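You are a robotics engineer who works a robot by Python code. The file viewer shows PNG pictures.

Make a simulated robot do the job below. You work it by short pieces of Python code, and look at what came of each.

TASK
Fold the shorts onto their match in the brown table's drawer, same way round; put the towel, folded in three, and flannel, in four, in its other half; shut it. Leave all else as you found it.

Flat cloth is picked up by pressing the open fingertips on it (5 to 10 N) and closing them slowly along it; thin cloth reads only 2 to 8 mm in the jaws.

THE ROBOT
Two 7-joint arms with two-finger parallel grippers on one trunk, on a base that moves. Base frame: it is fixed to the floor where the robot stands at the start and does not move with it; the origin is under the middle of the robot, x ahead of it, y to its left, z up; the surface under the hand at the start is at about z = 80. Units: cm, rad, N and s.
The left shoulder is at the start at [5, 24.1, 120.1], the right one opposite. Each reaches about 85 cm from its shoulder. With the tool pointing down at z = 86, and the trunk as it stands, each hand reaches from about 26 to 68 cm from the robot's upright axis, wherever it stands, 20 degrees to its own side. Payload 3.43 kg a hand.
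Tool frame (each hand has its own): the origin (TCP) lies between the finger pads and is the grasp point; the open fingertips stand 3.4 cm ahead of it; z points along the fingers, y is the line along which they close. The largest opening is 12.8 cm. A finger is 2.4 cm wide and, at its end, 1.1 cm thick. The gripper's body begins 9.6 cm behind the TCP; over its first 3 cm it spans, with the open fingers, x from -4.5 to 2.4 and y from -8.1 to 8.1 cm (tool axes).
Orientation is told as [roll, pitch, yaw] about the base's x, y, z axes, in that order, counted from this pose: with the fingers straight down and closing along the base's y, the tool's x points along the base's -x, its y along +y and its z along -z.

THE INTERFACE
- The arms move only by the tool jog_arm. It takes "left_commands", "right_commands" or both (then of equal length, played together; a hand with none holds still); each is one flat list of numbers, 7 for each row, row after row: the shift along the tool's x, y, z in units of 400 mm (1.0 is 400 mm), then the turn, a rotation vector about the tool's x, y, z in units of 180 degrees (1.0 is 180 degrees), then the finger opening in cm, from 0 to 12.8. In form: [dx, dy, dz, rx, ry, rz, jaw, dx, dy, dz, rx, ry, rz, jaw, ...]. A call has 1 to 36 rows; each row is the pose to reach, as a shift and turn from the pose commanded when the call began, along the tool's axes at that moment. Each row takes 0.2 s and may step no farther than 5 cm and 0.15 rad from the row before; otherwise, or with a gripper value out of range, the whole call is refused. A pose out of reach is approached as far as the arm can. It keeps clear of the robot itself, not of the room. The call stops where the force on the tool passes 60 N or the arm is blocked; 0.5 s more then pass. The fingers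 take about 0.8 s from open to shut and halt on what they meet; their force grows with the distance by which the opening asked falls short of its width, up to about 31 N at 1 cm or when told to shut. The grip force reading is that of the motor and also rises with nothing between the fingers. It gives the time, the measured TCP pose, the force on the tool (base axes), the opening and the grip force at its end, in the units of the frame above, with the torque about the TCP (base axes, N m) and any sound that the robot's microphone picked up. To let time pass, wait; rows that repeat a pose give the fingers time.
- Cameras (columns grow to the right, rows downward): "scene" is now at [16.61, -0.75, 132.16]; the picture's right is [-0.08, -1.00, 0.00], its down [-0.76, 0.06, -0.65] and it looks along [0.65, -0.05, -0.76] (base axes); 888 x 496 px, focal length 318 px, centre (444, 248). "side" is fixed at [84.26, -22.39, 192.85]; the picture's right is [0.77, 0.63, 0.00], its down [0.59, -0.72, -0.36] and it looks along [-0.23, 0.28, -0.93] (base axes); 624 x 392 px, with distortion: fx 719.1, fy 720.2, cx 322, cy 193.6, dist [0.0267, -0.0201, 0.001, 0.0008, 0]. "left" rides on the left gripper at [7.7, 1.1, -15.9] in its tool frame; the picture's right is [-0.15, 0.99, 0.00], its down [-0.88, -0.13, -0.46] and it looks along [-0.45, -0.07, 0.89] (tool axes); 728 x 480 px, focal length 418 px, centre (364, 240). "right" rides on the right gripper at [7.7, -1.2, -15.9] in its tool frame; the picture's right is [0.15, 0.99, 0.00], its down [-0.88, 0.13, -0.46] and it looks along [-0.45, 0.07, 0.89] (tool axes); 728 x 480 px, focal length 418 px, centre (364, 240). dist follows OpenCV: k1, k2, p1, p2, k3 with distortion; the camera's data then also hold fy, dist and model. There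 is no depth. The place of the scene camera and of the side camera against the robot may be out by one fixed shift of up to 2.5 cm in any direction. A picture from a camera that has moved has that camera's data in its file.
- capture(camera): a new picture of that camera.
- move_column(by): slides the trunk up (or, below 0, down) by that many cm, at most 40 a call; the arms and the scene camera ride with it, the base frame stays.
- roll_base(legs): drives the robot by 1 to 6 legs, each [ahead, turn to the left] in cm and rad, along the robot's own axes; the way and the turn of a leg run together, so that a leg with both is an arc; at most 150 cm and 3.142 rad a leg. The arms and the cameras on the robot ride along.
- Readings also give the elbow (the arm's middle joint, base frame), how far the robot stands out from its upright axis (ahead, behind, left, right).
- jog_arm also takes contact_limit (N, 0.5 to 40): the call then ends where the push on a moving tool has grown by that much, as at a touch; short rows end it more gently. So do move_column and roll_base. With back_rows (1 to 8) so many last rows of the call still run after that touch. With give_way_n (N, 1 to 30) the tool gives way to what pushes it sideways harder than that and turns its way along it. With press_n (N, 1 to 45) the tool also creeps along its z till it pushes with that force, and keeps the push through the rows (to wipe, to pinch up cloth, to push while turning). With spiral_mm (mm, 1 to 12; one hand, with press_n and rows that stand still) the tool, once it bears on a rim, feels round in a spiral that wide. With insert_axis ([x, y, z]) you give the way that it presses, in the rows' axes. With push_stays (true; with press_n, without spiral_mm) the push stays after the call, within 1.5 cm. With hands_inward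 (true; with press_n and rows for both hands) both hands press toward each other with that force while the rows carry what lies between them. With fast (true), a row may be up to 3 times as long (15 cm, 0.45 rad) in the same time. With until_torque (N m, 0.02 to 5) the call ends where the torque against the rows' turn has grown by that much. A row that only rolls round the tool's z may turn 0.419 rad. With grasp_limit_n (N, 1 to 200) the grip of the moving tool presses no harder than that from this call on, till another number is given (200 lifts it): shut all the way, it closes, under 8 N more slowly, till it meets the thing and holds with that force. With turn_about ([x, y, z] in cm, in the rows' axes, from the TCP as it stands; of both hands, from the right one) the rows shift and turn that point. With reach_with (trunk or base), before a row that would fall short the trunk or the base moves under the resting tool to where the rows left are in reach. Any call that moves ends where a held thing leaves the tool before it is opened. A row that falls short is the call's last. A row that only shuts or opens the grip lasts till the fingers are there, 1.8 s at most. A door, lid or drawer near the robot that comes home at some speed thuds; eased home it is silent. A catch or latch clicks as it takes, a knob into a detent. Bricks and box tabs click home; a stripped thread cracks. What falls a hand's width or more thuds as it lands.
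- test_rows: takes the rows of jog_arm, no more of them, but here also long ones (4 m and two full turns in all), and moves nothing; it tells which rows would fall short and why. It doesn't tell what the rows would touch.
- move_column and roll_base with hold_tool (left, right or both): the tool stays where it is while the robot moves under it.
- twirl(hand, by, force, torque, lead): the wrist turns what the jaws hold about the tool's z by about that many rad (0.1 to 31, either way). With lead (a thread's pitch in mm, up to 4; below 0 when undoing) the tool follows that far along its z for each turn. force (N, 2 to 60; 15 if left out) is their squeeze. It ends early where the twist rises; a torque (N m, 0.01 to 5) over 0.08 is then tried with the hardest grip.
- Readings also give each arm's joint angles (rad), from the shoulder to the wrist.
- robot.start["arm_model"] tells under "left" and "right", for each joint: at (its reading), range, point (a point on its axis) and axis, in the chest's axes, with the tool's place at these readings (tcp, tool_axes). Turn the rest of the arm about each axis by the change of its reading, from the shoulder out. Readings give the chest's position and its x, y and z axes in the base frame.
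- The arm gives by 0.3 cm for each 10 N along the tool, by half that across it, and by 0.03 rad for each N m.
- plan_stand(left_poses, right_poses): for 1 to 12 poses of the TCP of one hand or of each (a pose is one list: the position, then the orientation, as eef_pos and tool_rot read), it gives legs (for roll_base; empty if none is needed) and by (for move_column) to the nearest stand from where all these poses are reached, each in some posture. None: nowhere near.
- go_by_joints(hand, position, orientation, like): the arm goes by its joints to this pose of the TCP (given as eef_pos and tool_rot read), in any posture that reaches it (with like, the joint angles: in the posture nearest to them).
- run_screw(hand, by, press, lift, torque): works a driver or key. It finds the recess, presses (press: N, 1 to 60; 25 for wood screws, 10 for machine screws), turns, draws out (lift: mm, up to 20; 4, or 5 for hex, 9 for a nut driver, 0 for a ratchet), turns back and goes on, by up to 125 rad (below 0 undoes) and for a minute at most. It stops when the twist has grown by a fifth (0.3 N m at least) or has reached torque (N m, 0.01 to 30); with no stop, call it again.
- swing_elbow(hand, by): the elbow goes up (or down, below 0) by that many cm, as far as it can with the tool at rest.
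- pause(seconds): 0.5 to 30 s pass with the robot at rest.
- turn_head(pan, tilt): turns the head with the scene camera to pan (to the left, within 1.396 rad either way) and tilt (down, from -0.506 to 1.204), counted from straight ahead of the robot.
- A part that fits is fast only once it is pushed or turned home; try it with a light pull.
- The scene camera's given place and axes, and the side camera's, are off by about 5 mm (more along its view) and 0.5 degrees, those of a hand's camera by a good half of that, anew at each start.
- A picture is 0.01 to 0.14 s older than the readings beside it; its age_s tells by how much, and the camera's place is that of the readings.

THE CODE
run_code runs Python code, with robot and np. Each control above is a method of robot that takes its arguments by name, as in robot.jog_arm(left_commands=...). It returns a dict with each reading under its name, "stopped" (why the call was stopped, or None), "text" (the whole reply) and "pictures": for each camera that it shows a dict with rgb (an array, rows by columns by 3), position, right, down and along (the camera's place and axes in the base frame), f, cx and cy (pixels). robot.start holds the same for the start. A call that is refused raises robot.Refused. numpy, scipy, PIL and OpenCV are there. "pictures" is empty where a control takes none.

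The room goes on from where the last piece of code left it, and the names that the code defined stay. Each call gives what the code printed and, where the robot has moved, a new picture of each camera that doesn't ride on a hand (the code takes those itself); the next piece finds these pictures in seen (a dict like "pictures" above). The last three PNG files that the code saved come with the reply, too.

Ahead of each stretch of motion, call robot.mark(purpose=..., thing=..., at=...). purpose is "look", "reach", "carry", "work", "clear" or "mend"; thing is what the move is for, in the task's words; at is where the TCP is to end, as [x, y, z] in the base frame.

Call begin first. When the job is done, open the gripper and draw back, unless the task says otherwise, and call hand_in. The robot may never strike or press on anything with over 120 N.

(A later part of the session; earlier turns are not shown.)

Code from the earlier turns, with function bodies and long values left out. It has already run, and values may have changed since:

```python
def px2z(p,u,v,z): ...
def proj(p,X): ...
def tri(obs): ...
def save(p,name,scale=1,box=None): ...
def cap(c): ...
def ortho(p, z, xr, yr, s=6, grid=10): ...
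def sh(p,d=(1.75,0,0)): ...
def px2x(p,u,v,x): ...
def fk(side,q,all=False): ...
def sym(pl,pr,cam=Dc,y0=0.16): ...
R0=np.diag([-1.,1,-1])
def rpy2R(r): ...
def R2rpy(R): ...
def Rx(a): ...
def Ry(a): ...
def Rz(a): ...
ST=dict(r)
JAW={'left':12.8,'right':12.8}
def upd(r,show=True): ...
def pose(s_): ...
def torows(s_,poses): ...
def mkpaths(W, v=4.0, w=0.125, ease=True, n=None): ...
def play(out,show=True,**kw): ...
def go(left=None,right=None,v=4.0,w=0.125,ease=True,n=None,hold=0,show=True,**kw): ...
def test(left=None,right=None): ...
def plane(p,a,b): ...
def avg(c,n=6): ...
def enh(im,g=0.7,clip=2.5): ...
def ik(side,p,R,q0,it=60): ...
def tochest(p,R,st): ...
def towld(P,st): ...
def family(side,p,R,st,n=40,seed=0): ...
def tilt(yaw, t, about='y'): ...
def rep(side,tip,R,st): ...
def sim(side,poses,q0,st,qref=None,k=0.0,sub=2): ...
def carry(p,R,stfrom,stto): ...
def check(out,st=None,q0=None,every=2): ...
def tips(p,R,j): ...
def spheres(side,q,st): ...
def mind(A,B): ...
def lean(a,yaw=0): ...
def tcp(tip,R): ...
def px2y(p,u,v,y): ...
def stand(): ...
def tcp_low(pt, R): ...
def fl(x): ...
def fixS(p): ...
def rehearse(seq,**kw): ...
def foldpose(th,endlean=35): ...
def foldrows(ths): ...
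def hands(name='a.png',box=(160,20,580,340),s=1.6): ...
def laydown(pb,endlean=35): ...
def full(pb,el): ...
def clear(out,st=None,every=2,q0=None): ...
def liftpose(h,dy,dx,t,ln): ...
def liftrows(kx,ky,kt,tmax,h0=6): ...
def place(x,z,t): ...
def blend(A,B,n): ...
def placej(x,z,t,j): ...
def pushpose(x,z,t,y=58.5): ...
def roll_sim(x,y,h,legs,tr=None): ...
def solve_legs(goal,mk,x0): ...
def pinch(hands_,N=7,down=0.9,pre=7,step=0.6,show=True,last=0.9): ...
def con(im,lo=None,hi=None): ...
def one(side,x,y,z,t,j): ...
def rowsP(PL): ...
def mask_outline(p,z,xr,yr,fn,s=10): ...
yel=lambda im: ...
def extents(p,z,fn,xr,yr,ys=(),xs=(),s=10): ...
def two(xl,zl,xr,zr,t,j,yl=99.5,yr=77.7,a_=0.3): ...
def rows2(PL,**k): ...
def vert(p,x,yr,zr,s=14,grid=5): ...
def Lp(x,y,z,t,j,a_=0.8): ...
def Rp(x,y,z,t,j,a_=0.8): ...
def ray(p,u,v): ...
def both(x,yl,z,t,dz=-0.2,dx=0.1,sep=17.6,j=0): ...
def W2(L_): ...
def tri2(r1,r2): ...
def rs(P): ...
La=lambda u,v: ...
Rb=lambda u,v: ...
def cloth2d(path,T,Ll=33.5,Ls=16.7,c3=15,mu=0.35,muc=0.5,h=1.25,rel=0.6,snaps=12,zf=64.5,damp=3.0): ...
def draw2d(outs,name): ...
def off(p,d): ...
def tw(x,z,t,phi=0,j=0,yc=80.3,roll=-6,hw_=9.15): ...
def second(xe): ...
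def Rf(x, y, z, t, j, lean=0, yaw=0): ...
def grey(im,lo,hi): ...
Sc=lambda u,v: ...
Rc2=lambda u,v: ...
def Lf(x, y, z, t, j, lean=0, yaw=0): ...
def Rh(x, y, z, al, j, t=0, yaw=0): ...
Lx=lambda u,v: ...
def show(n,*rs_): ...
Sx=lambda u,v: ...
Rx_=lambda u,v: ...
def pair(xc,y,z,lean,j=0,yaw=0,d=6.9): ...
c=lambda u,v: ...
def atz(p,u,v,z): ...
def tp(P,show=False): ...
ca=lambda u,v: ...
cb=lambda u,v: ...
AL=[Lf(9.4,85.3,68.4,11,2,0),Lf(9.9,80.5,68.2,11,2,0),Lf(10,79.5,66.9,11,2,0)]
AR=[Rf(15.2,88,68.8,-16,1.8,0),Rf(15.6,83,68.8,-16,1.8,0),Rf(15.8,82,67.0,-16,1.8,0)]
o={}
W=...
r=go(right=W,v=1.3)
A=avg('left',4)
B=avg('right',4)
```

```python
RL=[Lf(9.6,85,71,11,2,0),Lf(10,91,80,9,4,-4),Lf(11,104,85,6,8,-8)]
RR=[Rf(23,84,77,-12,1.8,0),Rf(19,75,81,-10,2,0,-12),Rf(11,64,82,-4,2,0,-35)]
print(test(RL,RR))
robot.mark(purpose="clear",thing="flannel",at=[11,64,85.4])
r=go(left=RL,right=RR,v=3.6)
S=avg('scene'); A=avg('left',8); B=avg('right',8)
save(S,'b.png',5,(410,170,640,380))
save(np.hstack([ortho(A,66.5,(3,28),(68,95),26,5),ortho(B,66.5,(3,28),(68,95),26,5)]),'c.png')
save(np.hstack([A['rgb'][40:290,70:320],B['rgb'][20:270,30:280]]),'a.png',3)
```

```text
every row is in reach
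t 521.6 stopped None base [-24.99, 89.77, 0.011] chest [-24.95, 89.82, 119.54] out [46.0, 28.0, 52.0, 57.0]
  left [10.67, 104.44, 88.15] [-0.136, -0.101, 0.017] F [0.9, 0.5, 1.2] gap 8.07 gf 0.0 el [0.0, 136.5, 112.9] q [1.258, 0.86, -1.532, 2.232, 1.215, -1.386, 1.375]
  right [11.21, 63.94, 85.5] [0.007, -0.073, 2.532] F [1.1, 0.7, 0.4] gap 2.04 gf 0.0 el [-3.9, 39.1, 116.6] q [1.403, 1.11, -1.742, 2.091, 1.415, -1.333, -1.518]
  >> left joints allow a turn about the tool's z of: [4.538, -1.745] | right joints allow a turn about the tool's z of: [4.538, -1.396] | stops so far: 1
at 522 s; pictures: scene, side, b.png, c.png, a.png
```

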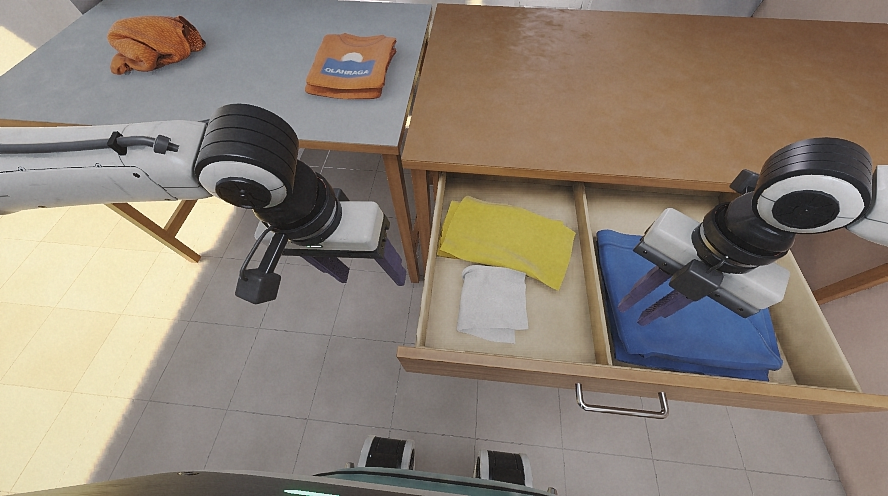

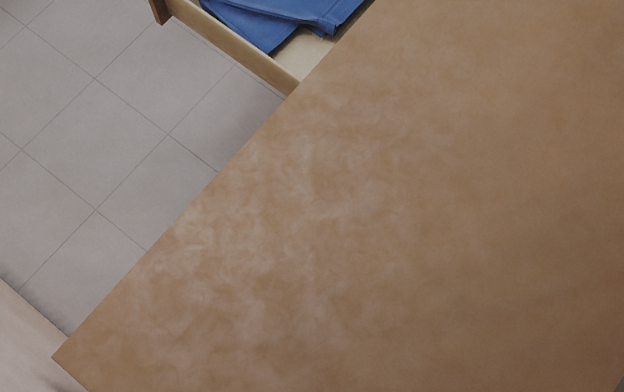

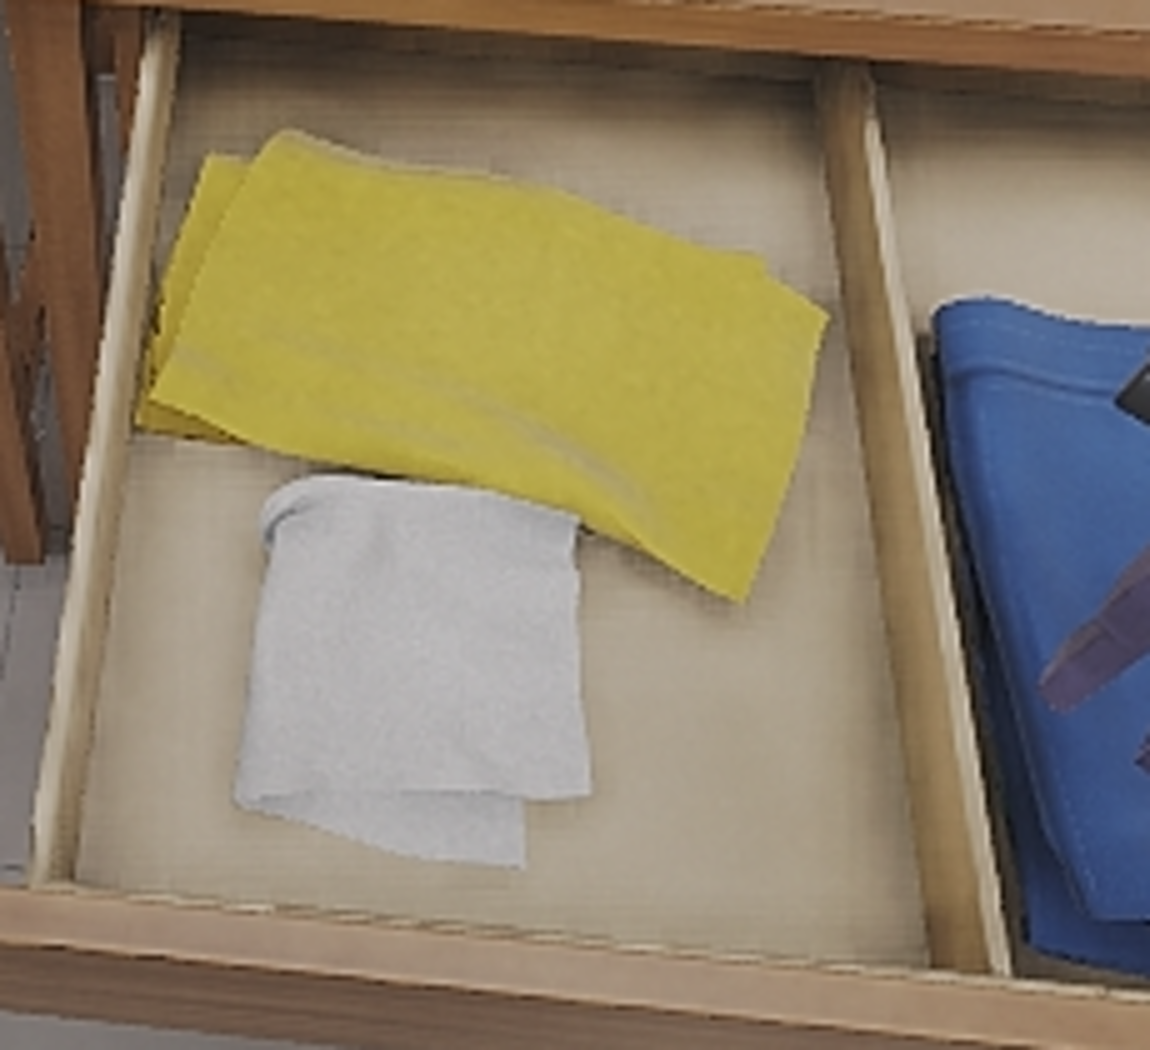

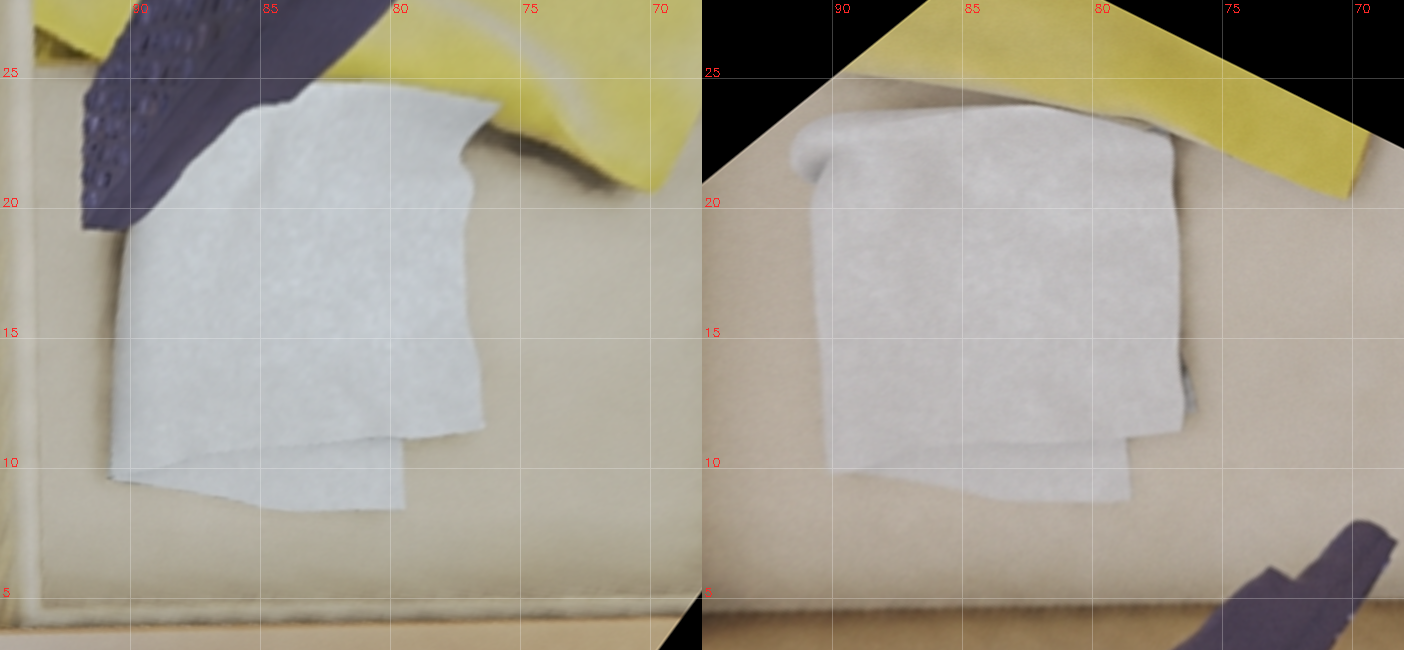

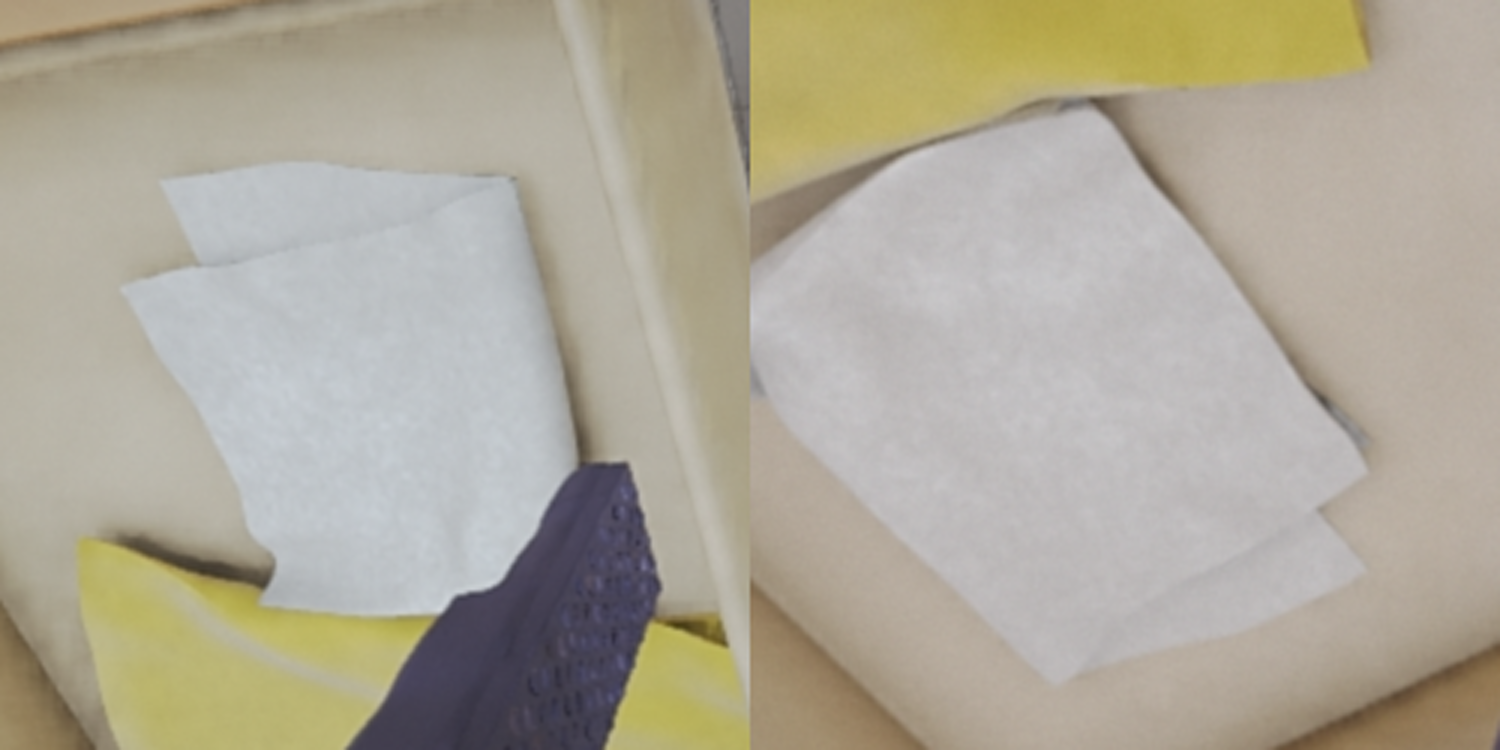

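```python
ca=lambda u,v:(70+u/3,40+v/3); cb=lambda u,v:(30+(u-750)/3,20+v/3)
for nm,a_,b_ in(('near-left',(515,178),(1058,684)),('top near-right',(122,289),(1368,470)),('low near-right',(162,181),(1365,570)),('top far-right',(260,604),(1090,100))):
    p_,e_=tri2(ray(A,*ca(*a_)),ray(B,*cb(*b_))); print(nm,p_.round(1),round(e_,2))
Sf=fixS(S); print('far-left',tri2(ray(Sf,410+262/5,170+525/5),ray(B,18,128)))
save(B,'a.png',4,(0,20,260,270))
def Rq(x,y,z,t,j,yaw): # right hand; yaw 0 = camera far, -90 = camera outward; t tilts the fingers to +x
    R_=Ry(-t)@Rz(180+yaw)@R0; return (tcp([x,y,z],R_),R_,j)
print(np.abs(Rq(0,0,0,20,0,-90)[1]-Rp(0,0,0,20,0,0)[1]).max())
for nm,W in(('a',[Rq(2,63,81,-4,0,-60),Rq(-0.8,62.4,79,0,0,-80),Rq(-0.9,62.4,75,5,0,-90),Rq(1,62.4,74.5,12,0,-90),Rq(20,62.4,74.5,35,0,-90),Rq(41.6,62.4,74.3,52,0,-90)]),
            ('b',[Rq(2,63,81,-4,0,-60),Rq(-2.2,62.4,78,-3,5,-85),Rq(-2.2,62.4,68,0,5,-90),Rq(10,62.4,68,10,0,-90),Rq(25,62.4,68,25,0,-90),Rq(39.6,62.4,68.4,42,0,-90)])):
    print(nm,test(None,W))
    o2=mkpaths({'right':W},v=4.5); Q=sim('right',o2['right'],ST['right_joint angles'],stand())
    for i in range(0,len(Q),2): print(o2['right'][i][0].round(0),Q[i][0].round(2),round(Q[i][1],1))
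```

```text
near-left [ 9.7 90.6 65.9] 0.21
top near-right [11.5 76.5 66.6] 0.14
low near-right [ 8.6 79.  65.8] 0.08
top far-right [23.  76.7 67.5] 0.72
far-left (array([22.57, 90.41, 65.85]), np.float64(1.1899750892357972))
0.0
a every row is in reach
[10. 64. 85.] [ 1.4   1.12 -1.75  2.13  1.4  -1.34 -1.45] 0.0
[ 5. 63. 85.] [ 1.36  1.22 -1.78  2.3   1.31 -1.34 -1.15] 0.0
[ 2. 63. 84.] [ 1.31  1.28 -1.81  2.4   1.21 -1.33 -0.86] 0.0
[-0. 62. 83.] [ 1.24  1.34 -1.84  2.48  1.06 -1.28 -0.59] 0.0
[-1. 62. 79.] [ 1.11  1.33 -1.91  2.46  0.77 -1.18 -0.28] 0.0
[ 2. 62. 78.] [ 1.02  1.31 -1.94  2.45  0.45 -1.12 -0.1 ] 0.0
[10. 62. 77.] [ 1.04  1.23 -1.89  2.3   0.33 -1.05 -0.05] 0.0
[19. 62. 77.] [ 1.05  1.11 -1.84  2.09  0.23 -0.96 -0.  ] 0.0
[27. 62. 77.] [ 1.06  0.99 -1.79  1.85  0.18 -0.85  0.01] 0.0
[35. 62. 77.] [ 1.05  0.83 -1.75  1.55  0.1  -0.71  0.05] 0.0
[39. 62. 76.] [ 1.04  0.76 -1.72  1.4   0.06 -0.64  0.07] 0.0
b every row is in reach
[10. 64. 85.] [ 1.4   1.12 -1.75  2.12  1.4  -1.34 -1.46] 0.0
[ 6. 63. 85.] [ 1.37  1.2  -1.77  2.27  1.33 -1.34 -1.2 ] 0.0
[ 3. 63. 84.] [ 1.33  1.26 -1.8   2.37  1.25 -1.34 -0.95] 0.0
[-0. 63. 84.] [ 1.28  1.31 -1.82  2.44  1.16 -1.32 -0.72] 0.0
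[-2. 62. 82.] [ 1.22  1.34 -1.86  2.47  1.06 -1.28 -0.5 ] 0.0
[-2. 62. 77.] [ 1.09  1.27 -1.93  2.37  0.86 -1.16 -0.33] 0.0
[-2. 62. 71.] [ 0.97  1.18 -1.97  2.24  0.67 -1.05 -0.19] 0.0
[ 6. 62. 71.] [ 1.03  1.12 -1.91  2.11  0.71 -1.01 -0.24] 0.0
[13. 62. 71.] [ 1.06  1.04 -1.87  1.96  0.71 -0.95 -0.28] 0.0
[20. 62. 71.] [ 1.07  0.95 -1.83  1.8   0.64 -0.87 -0.28] 0.0
[27. 62. 71.] [ 1.06  0.86 -1.79  1.61  0.55 -0.77 -0.25] 0.0
[34. 62. 71.] [ 1.03  0.75 -1.74  1.38  0.41 -0.64 -0.2 ] 0.0
[37. 62. 71.] [ 1.01  0.69 -1.71  1.25  0.34 -0.58 -0.17] 0.0
at 522 s; pictures: scene, side, a.png
```

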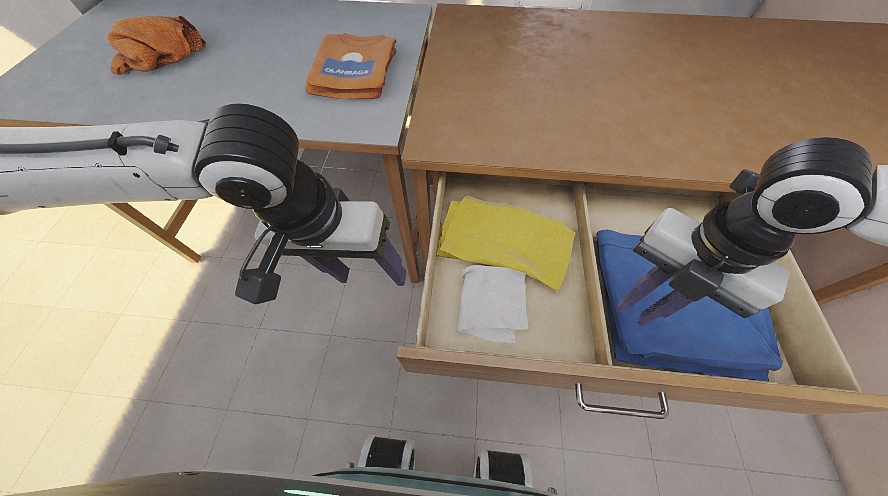

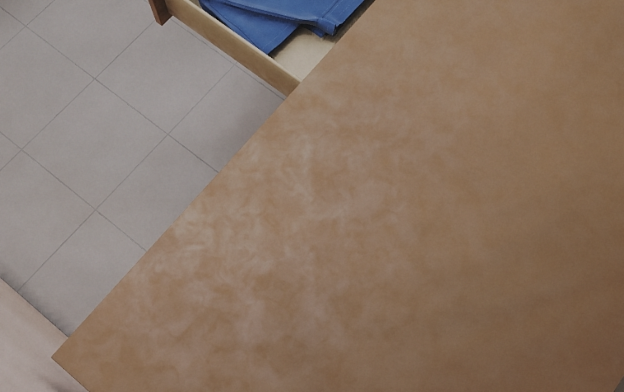

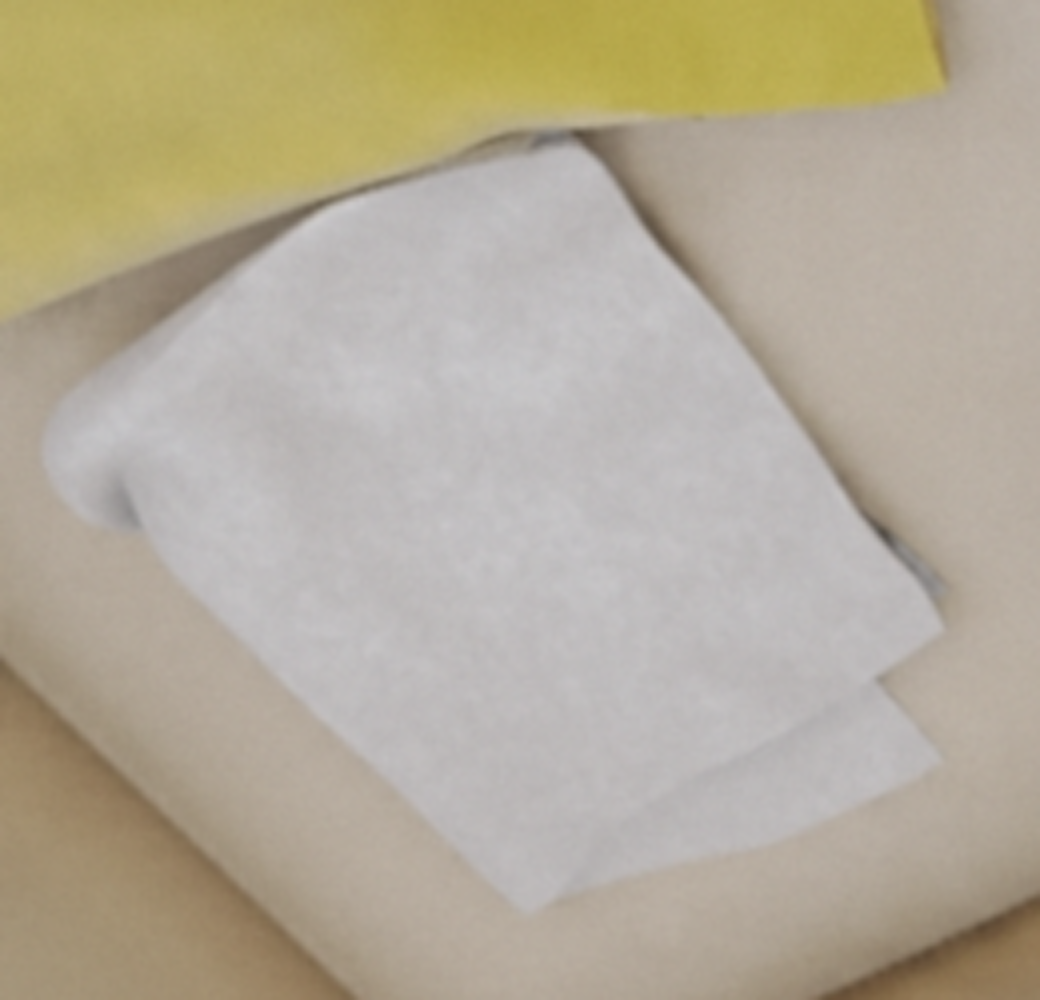

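```python
W1=[Rq(3,63,81,-4,0.6,-62),Rq(-1.0,62.4,78.8,-2,0,-82),Rq(-1.0,62.4,74.7,4,0,-90)]
W2=[Rq(3,62.4,74.5,13,0,-90),Rq(20,62.4,74.5,35,0,-90),Rq(37,62.4,74.3,50,0,-90)]
print(test(None,W1+W2))
robot.mark(purpose="reach",thing="drawer",at=[-1.2,62.4,78.1])
r=go(right=W1,v=3.5,show=False); print(r['stopped'],r['right_eef_pos'],r['right_contact_force'])
if not r['stopped']:
    robot.mark(purpose="work",thing="drawer",at=[34.4,62.4,76.5])
    r=go(right=W2,v=2.4)
S=avg('scene',4); B=avg('right',4); save(B,'a.png',1.3); print(r['text'][-400:])
```

```text
every row is in reach
None [-1.22, 62.35, 78.05] [-0.6, -0.5, 1.0]
t 527.9 stopped None base [-24.99, 89.77, 0.011] chest [-24.96, 89.82, 119.62] out [62.0, 28.0, 52.0, 53.0]
  left [10.66, 104.43, 88.15] [-0.136, -0.101, 0.017] F [0.9, 0.8, 1.2] gap 8.07 gf 0.1 el [0.0, 136.5, 113.0] q [1.257, 0.859, -1.534, 2.232, 1.211, -1.384, 1.377]
  right [34.34, 62.28, 76.57] [-0.876, 0.0, 1.566] F [-4.1, 1.1, -1.0] gap 0.0 gf 24.4 el [-0.8, 43.9, 108.2] q [1.031, 0.86, -1.749, 1.592, 0.033, -0.737, 0.103]
  >> right joints allow a turn about the tool's z of: [4.712, -3.665] | stops so far: 1

right_elbow: [-0.8, 43.9, 108.2]
right joints allow a turn about the tool's z of: [4.712, -3.665]
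trunk travel left (down, up): [-36.7, 3.4]
robot x, y, heading: [-24.99, 89.77, 0.011]
stands out: [62.0, 28.0, 52.0, 53.0]
chest position: [-24.96, 89.82, 119.62]
chest axes: [[0.9999, 0.0154, 0.0002], [-0.0154, 0.9999, -0.0001], [-0.0002, 0.0001, 1.0]]
head pan, tilt: [0.098, 1.049]
stops so far: 1
at 528 s; pictures: scene, side, a.png
```

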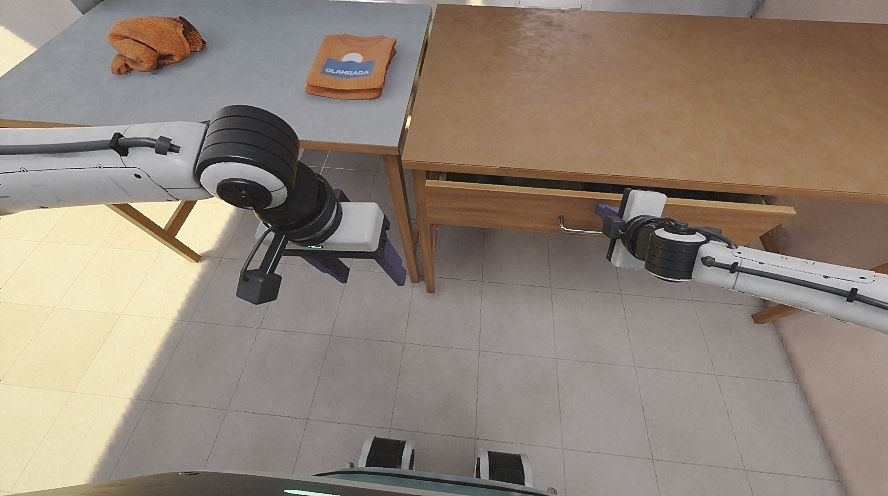

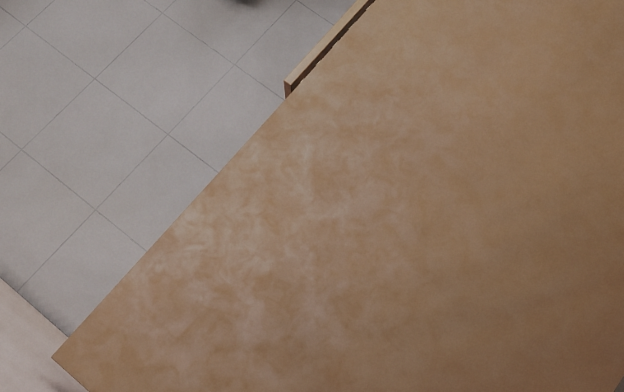

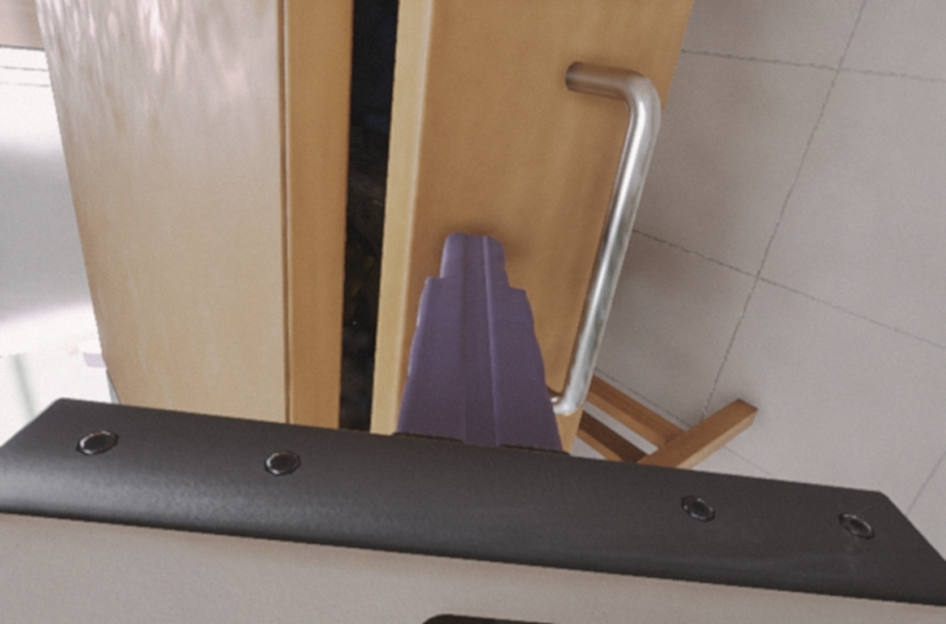

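```python
xs=[37.4,37.9,38.4,38.9,39.4,39.8,40.1]+list(np.arange(40.35,42.4,0.25))
robot.mark(purpose="work",thing="drawer",at=[38.3,62.4,76.5])
r=play({'right':[Rq(x,62.4,74.3,50,0,-90) for x in xs]},True,contact_limit=8)
p_,R_=pose('right'); print('tip',p_+3.4*R_[:,2]); print([l for l in r['text'].split('\n') if any(k in l.lower() for k in('sound','stop','hear','click','thud'))])
B=avg('right',4); save(B,'a.png',1.3); S=avg('scene',4); save(S,'b.png',3,(390,140,830,300))
```

```text
t 531.0 stopped stopped in row 13 (right hand): the force on the tool changed by as much as was asked; the commanded pose now lies on the row's line, as far along as the tool got base [-24.99, 89.77, 0.011] chest [-24.98, 89.82, 119.62] out [66.0, 28.0, 52.0, 51.0]
  left [10.65, 104.44, 88.16] [-0.136, -0.101, 0.017] F [0.3, 0.7, 1.4] gap 8.07 gf 0.0 el [0.0, 136.5, 113.0] q [1.257, 0.859, -1.534, 2.232, 1.211, -1.384, 1.377]
  right [38.41, 62.35, 76.49] [-0.867, 0.0, 1.567] F [-3.7, -0.5, 0.9] gap 0.0 gf 24.1 el [1.3, 45.9, 108.1] q [1.075, 0.771, -1.747, 1.419, 0.141, -0.649, 0.024]
  >> right joints allow a turn about the tool's z of: [5.061, -3.665] | heard: thud | stops so far: 1 | stopped in row 13 (right hand): the force on the tool changed by as much as was asked; the commanded pose now lies on the row's line, as far along as the tool got
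tip [41.   62.34 74.29]
['heard: thud', 'stops so far: 1', "stopped in row 13 (right hand): the force on the tool changed by as much as was asked; the commanded pose now lies on the row's line, as far along as the tool got"]
at 531 s; pictures: scene, side, a.png, b.png
```

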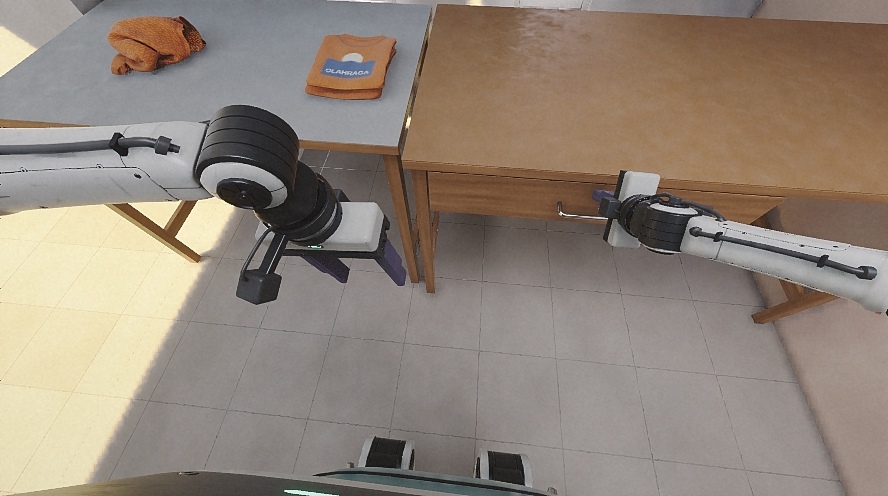

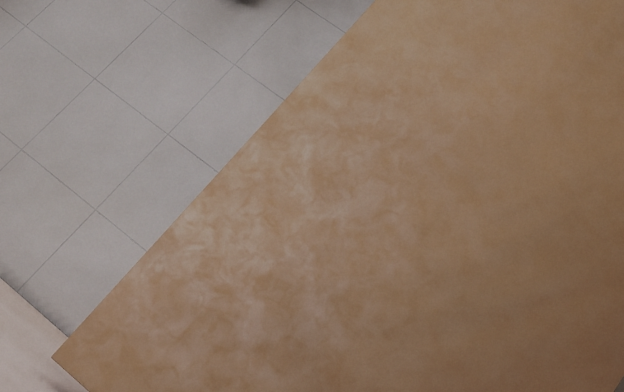

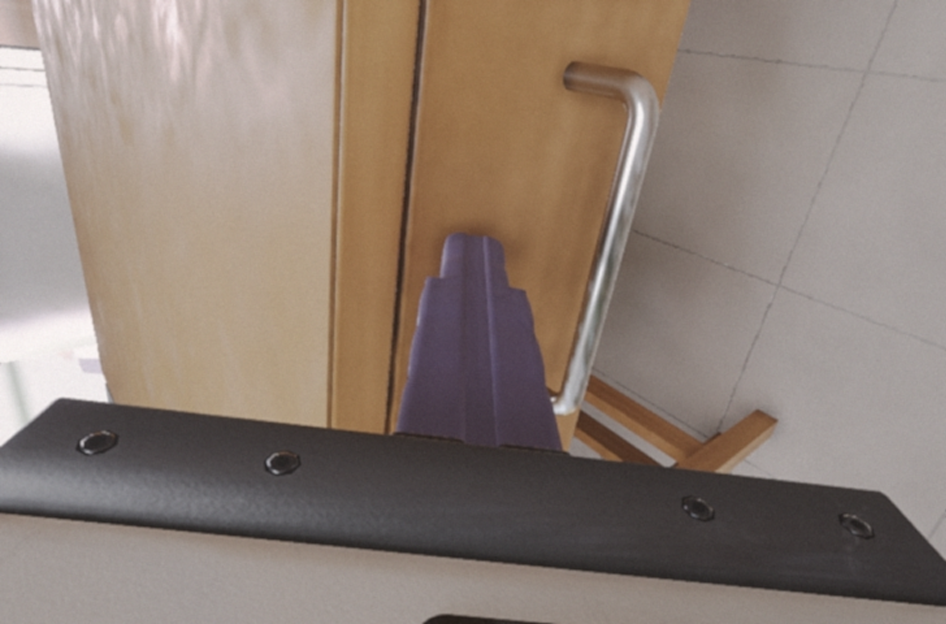

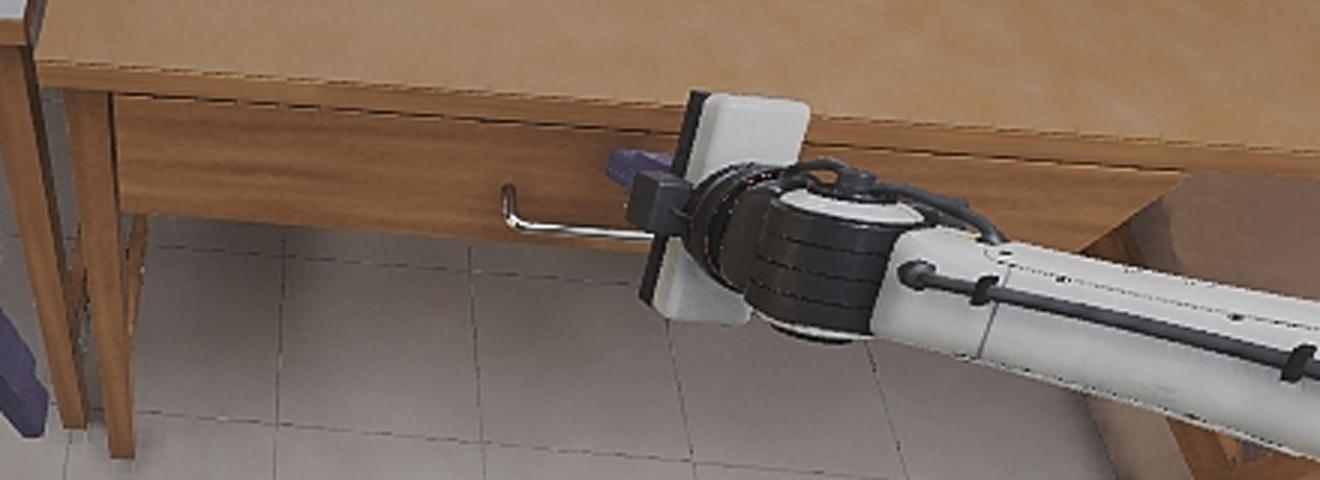

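```python
W=[Rq(36,62.2,78,48,1,-90),Rq(27,60,85,35,7,-90),Rq(19,57,88,15,12.8,-90)]
print(test(None,W))
robot.mark(purpose="clear",thing="drawer",at=[18,57,91.3])
r=go(right=W,v=4.0)
S=avg('scene',6); save(S,'b.png',2.6,(380,130,888,400)); B=avg('right',4); A=avg('left',4); save(np.hstack([A['rgb'],B['rgb']]),'a.png',1)
print([l for l in r['text'].split('\n') if any(k in l.lower() for k in('heard','stop'))])
save(ortho(fixS(S),69.6,(30,48),(48,76),28,2),'c.png')
```

```text
every row is in reach
t 533.8 stopped None base [-24.99, 89.77, 0.011] chest [-24.95, 89.82, 119.7] out [51.0, 28.0, 52.0, 60.0]
  left [10.67, 104.43, 88.15] [-0.136, -0.101, 0.017] F [0.3, 0.7, 1.2] gap 8.07 gf 0.1 el [0.0, 136.5, 113.0] q [1.255, 0.859, -1.536, 2.231, 1.21, -1.382, 1.377]
  right [18.02, 56.95, 91.21] [-0.269, 0.005, 1.574] F [0.6, -0.4, -0.2] gap 12.8 gf 0.1 el [-9.5, 36.4, 119.0] q [1.531, 1.319, -1.73, 2.133, 1.241, -1.237, -0.684]
  >> right joints allow a turn about the tool's z of: [3.665, -2.269] | stops so far: 1
['stops so far: 1']
at 534 s; pictures: scene, side, b.png, a.png, c.png
```

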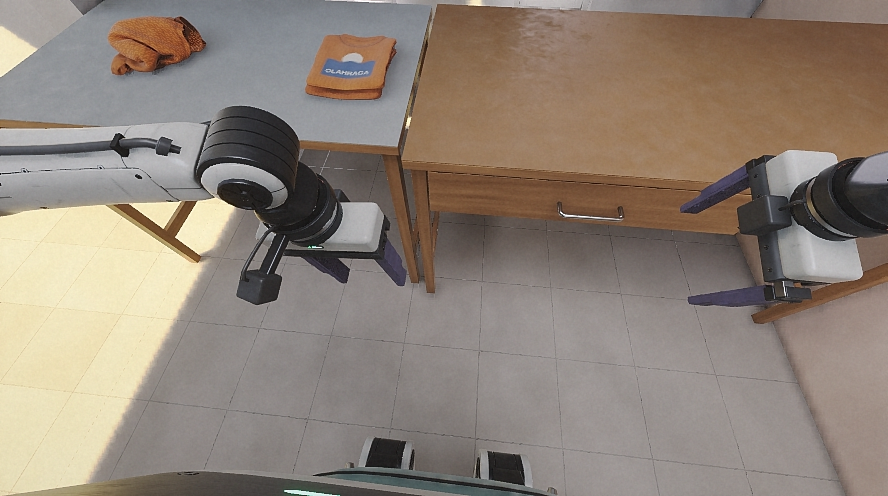

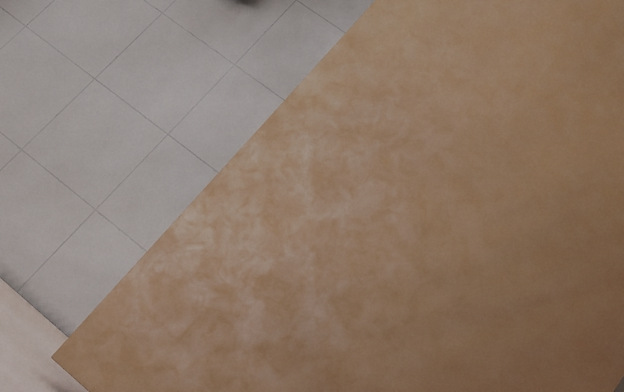

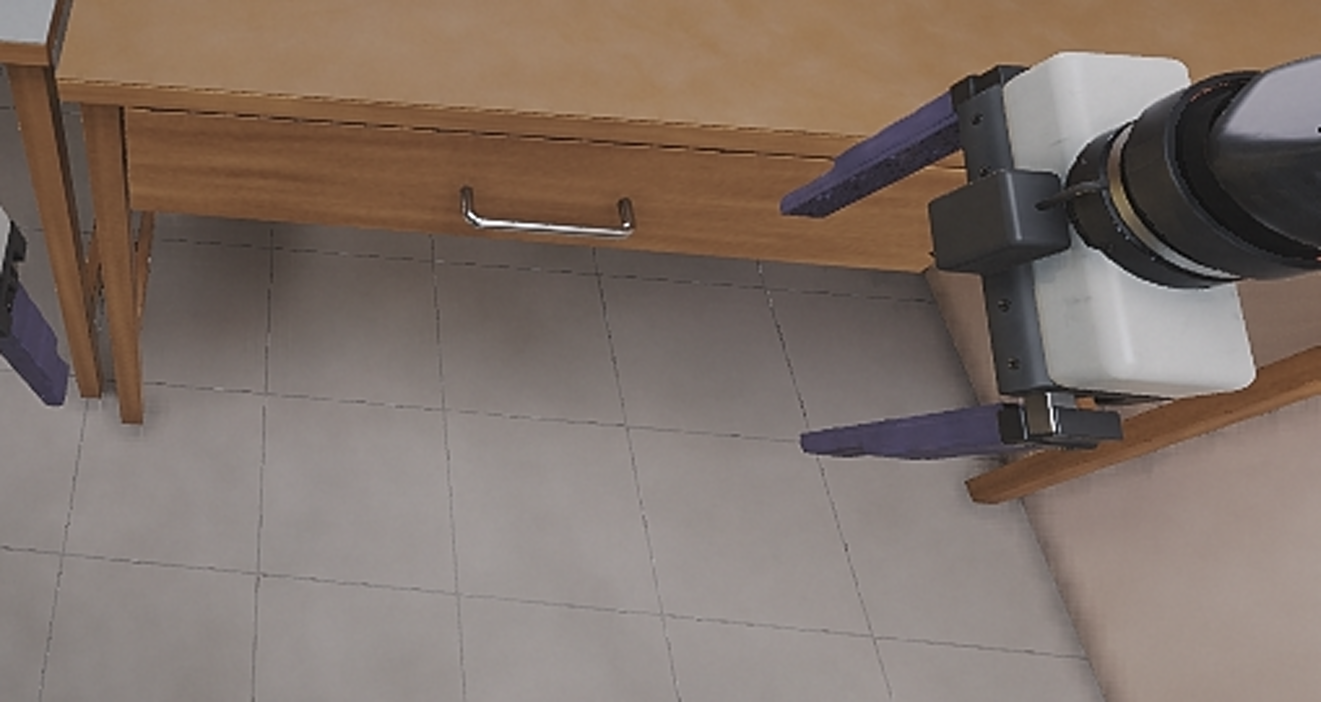

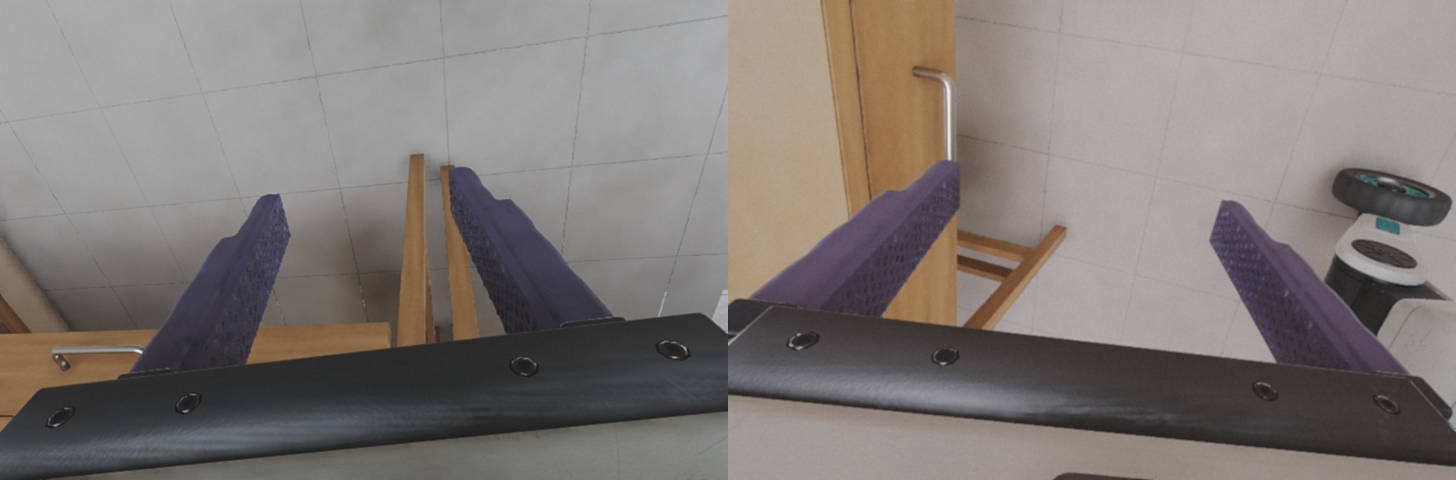

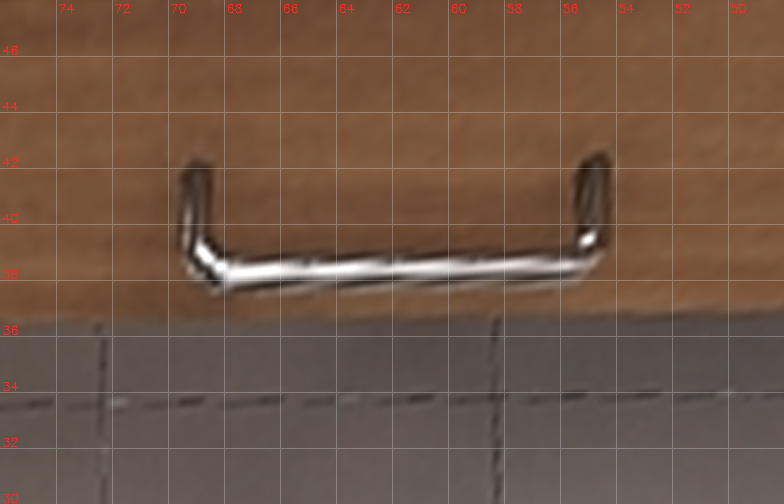

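Request:
hand_in()

```text
Handed in.
```

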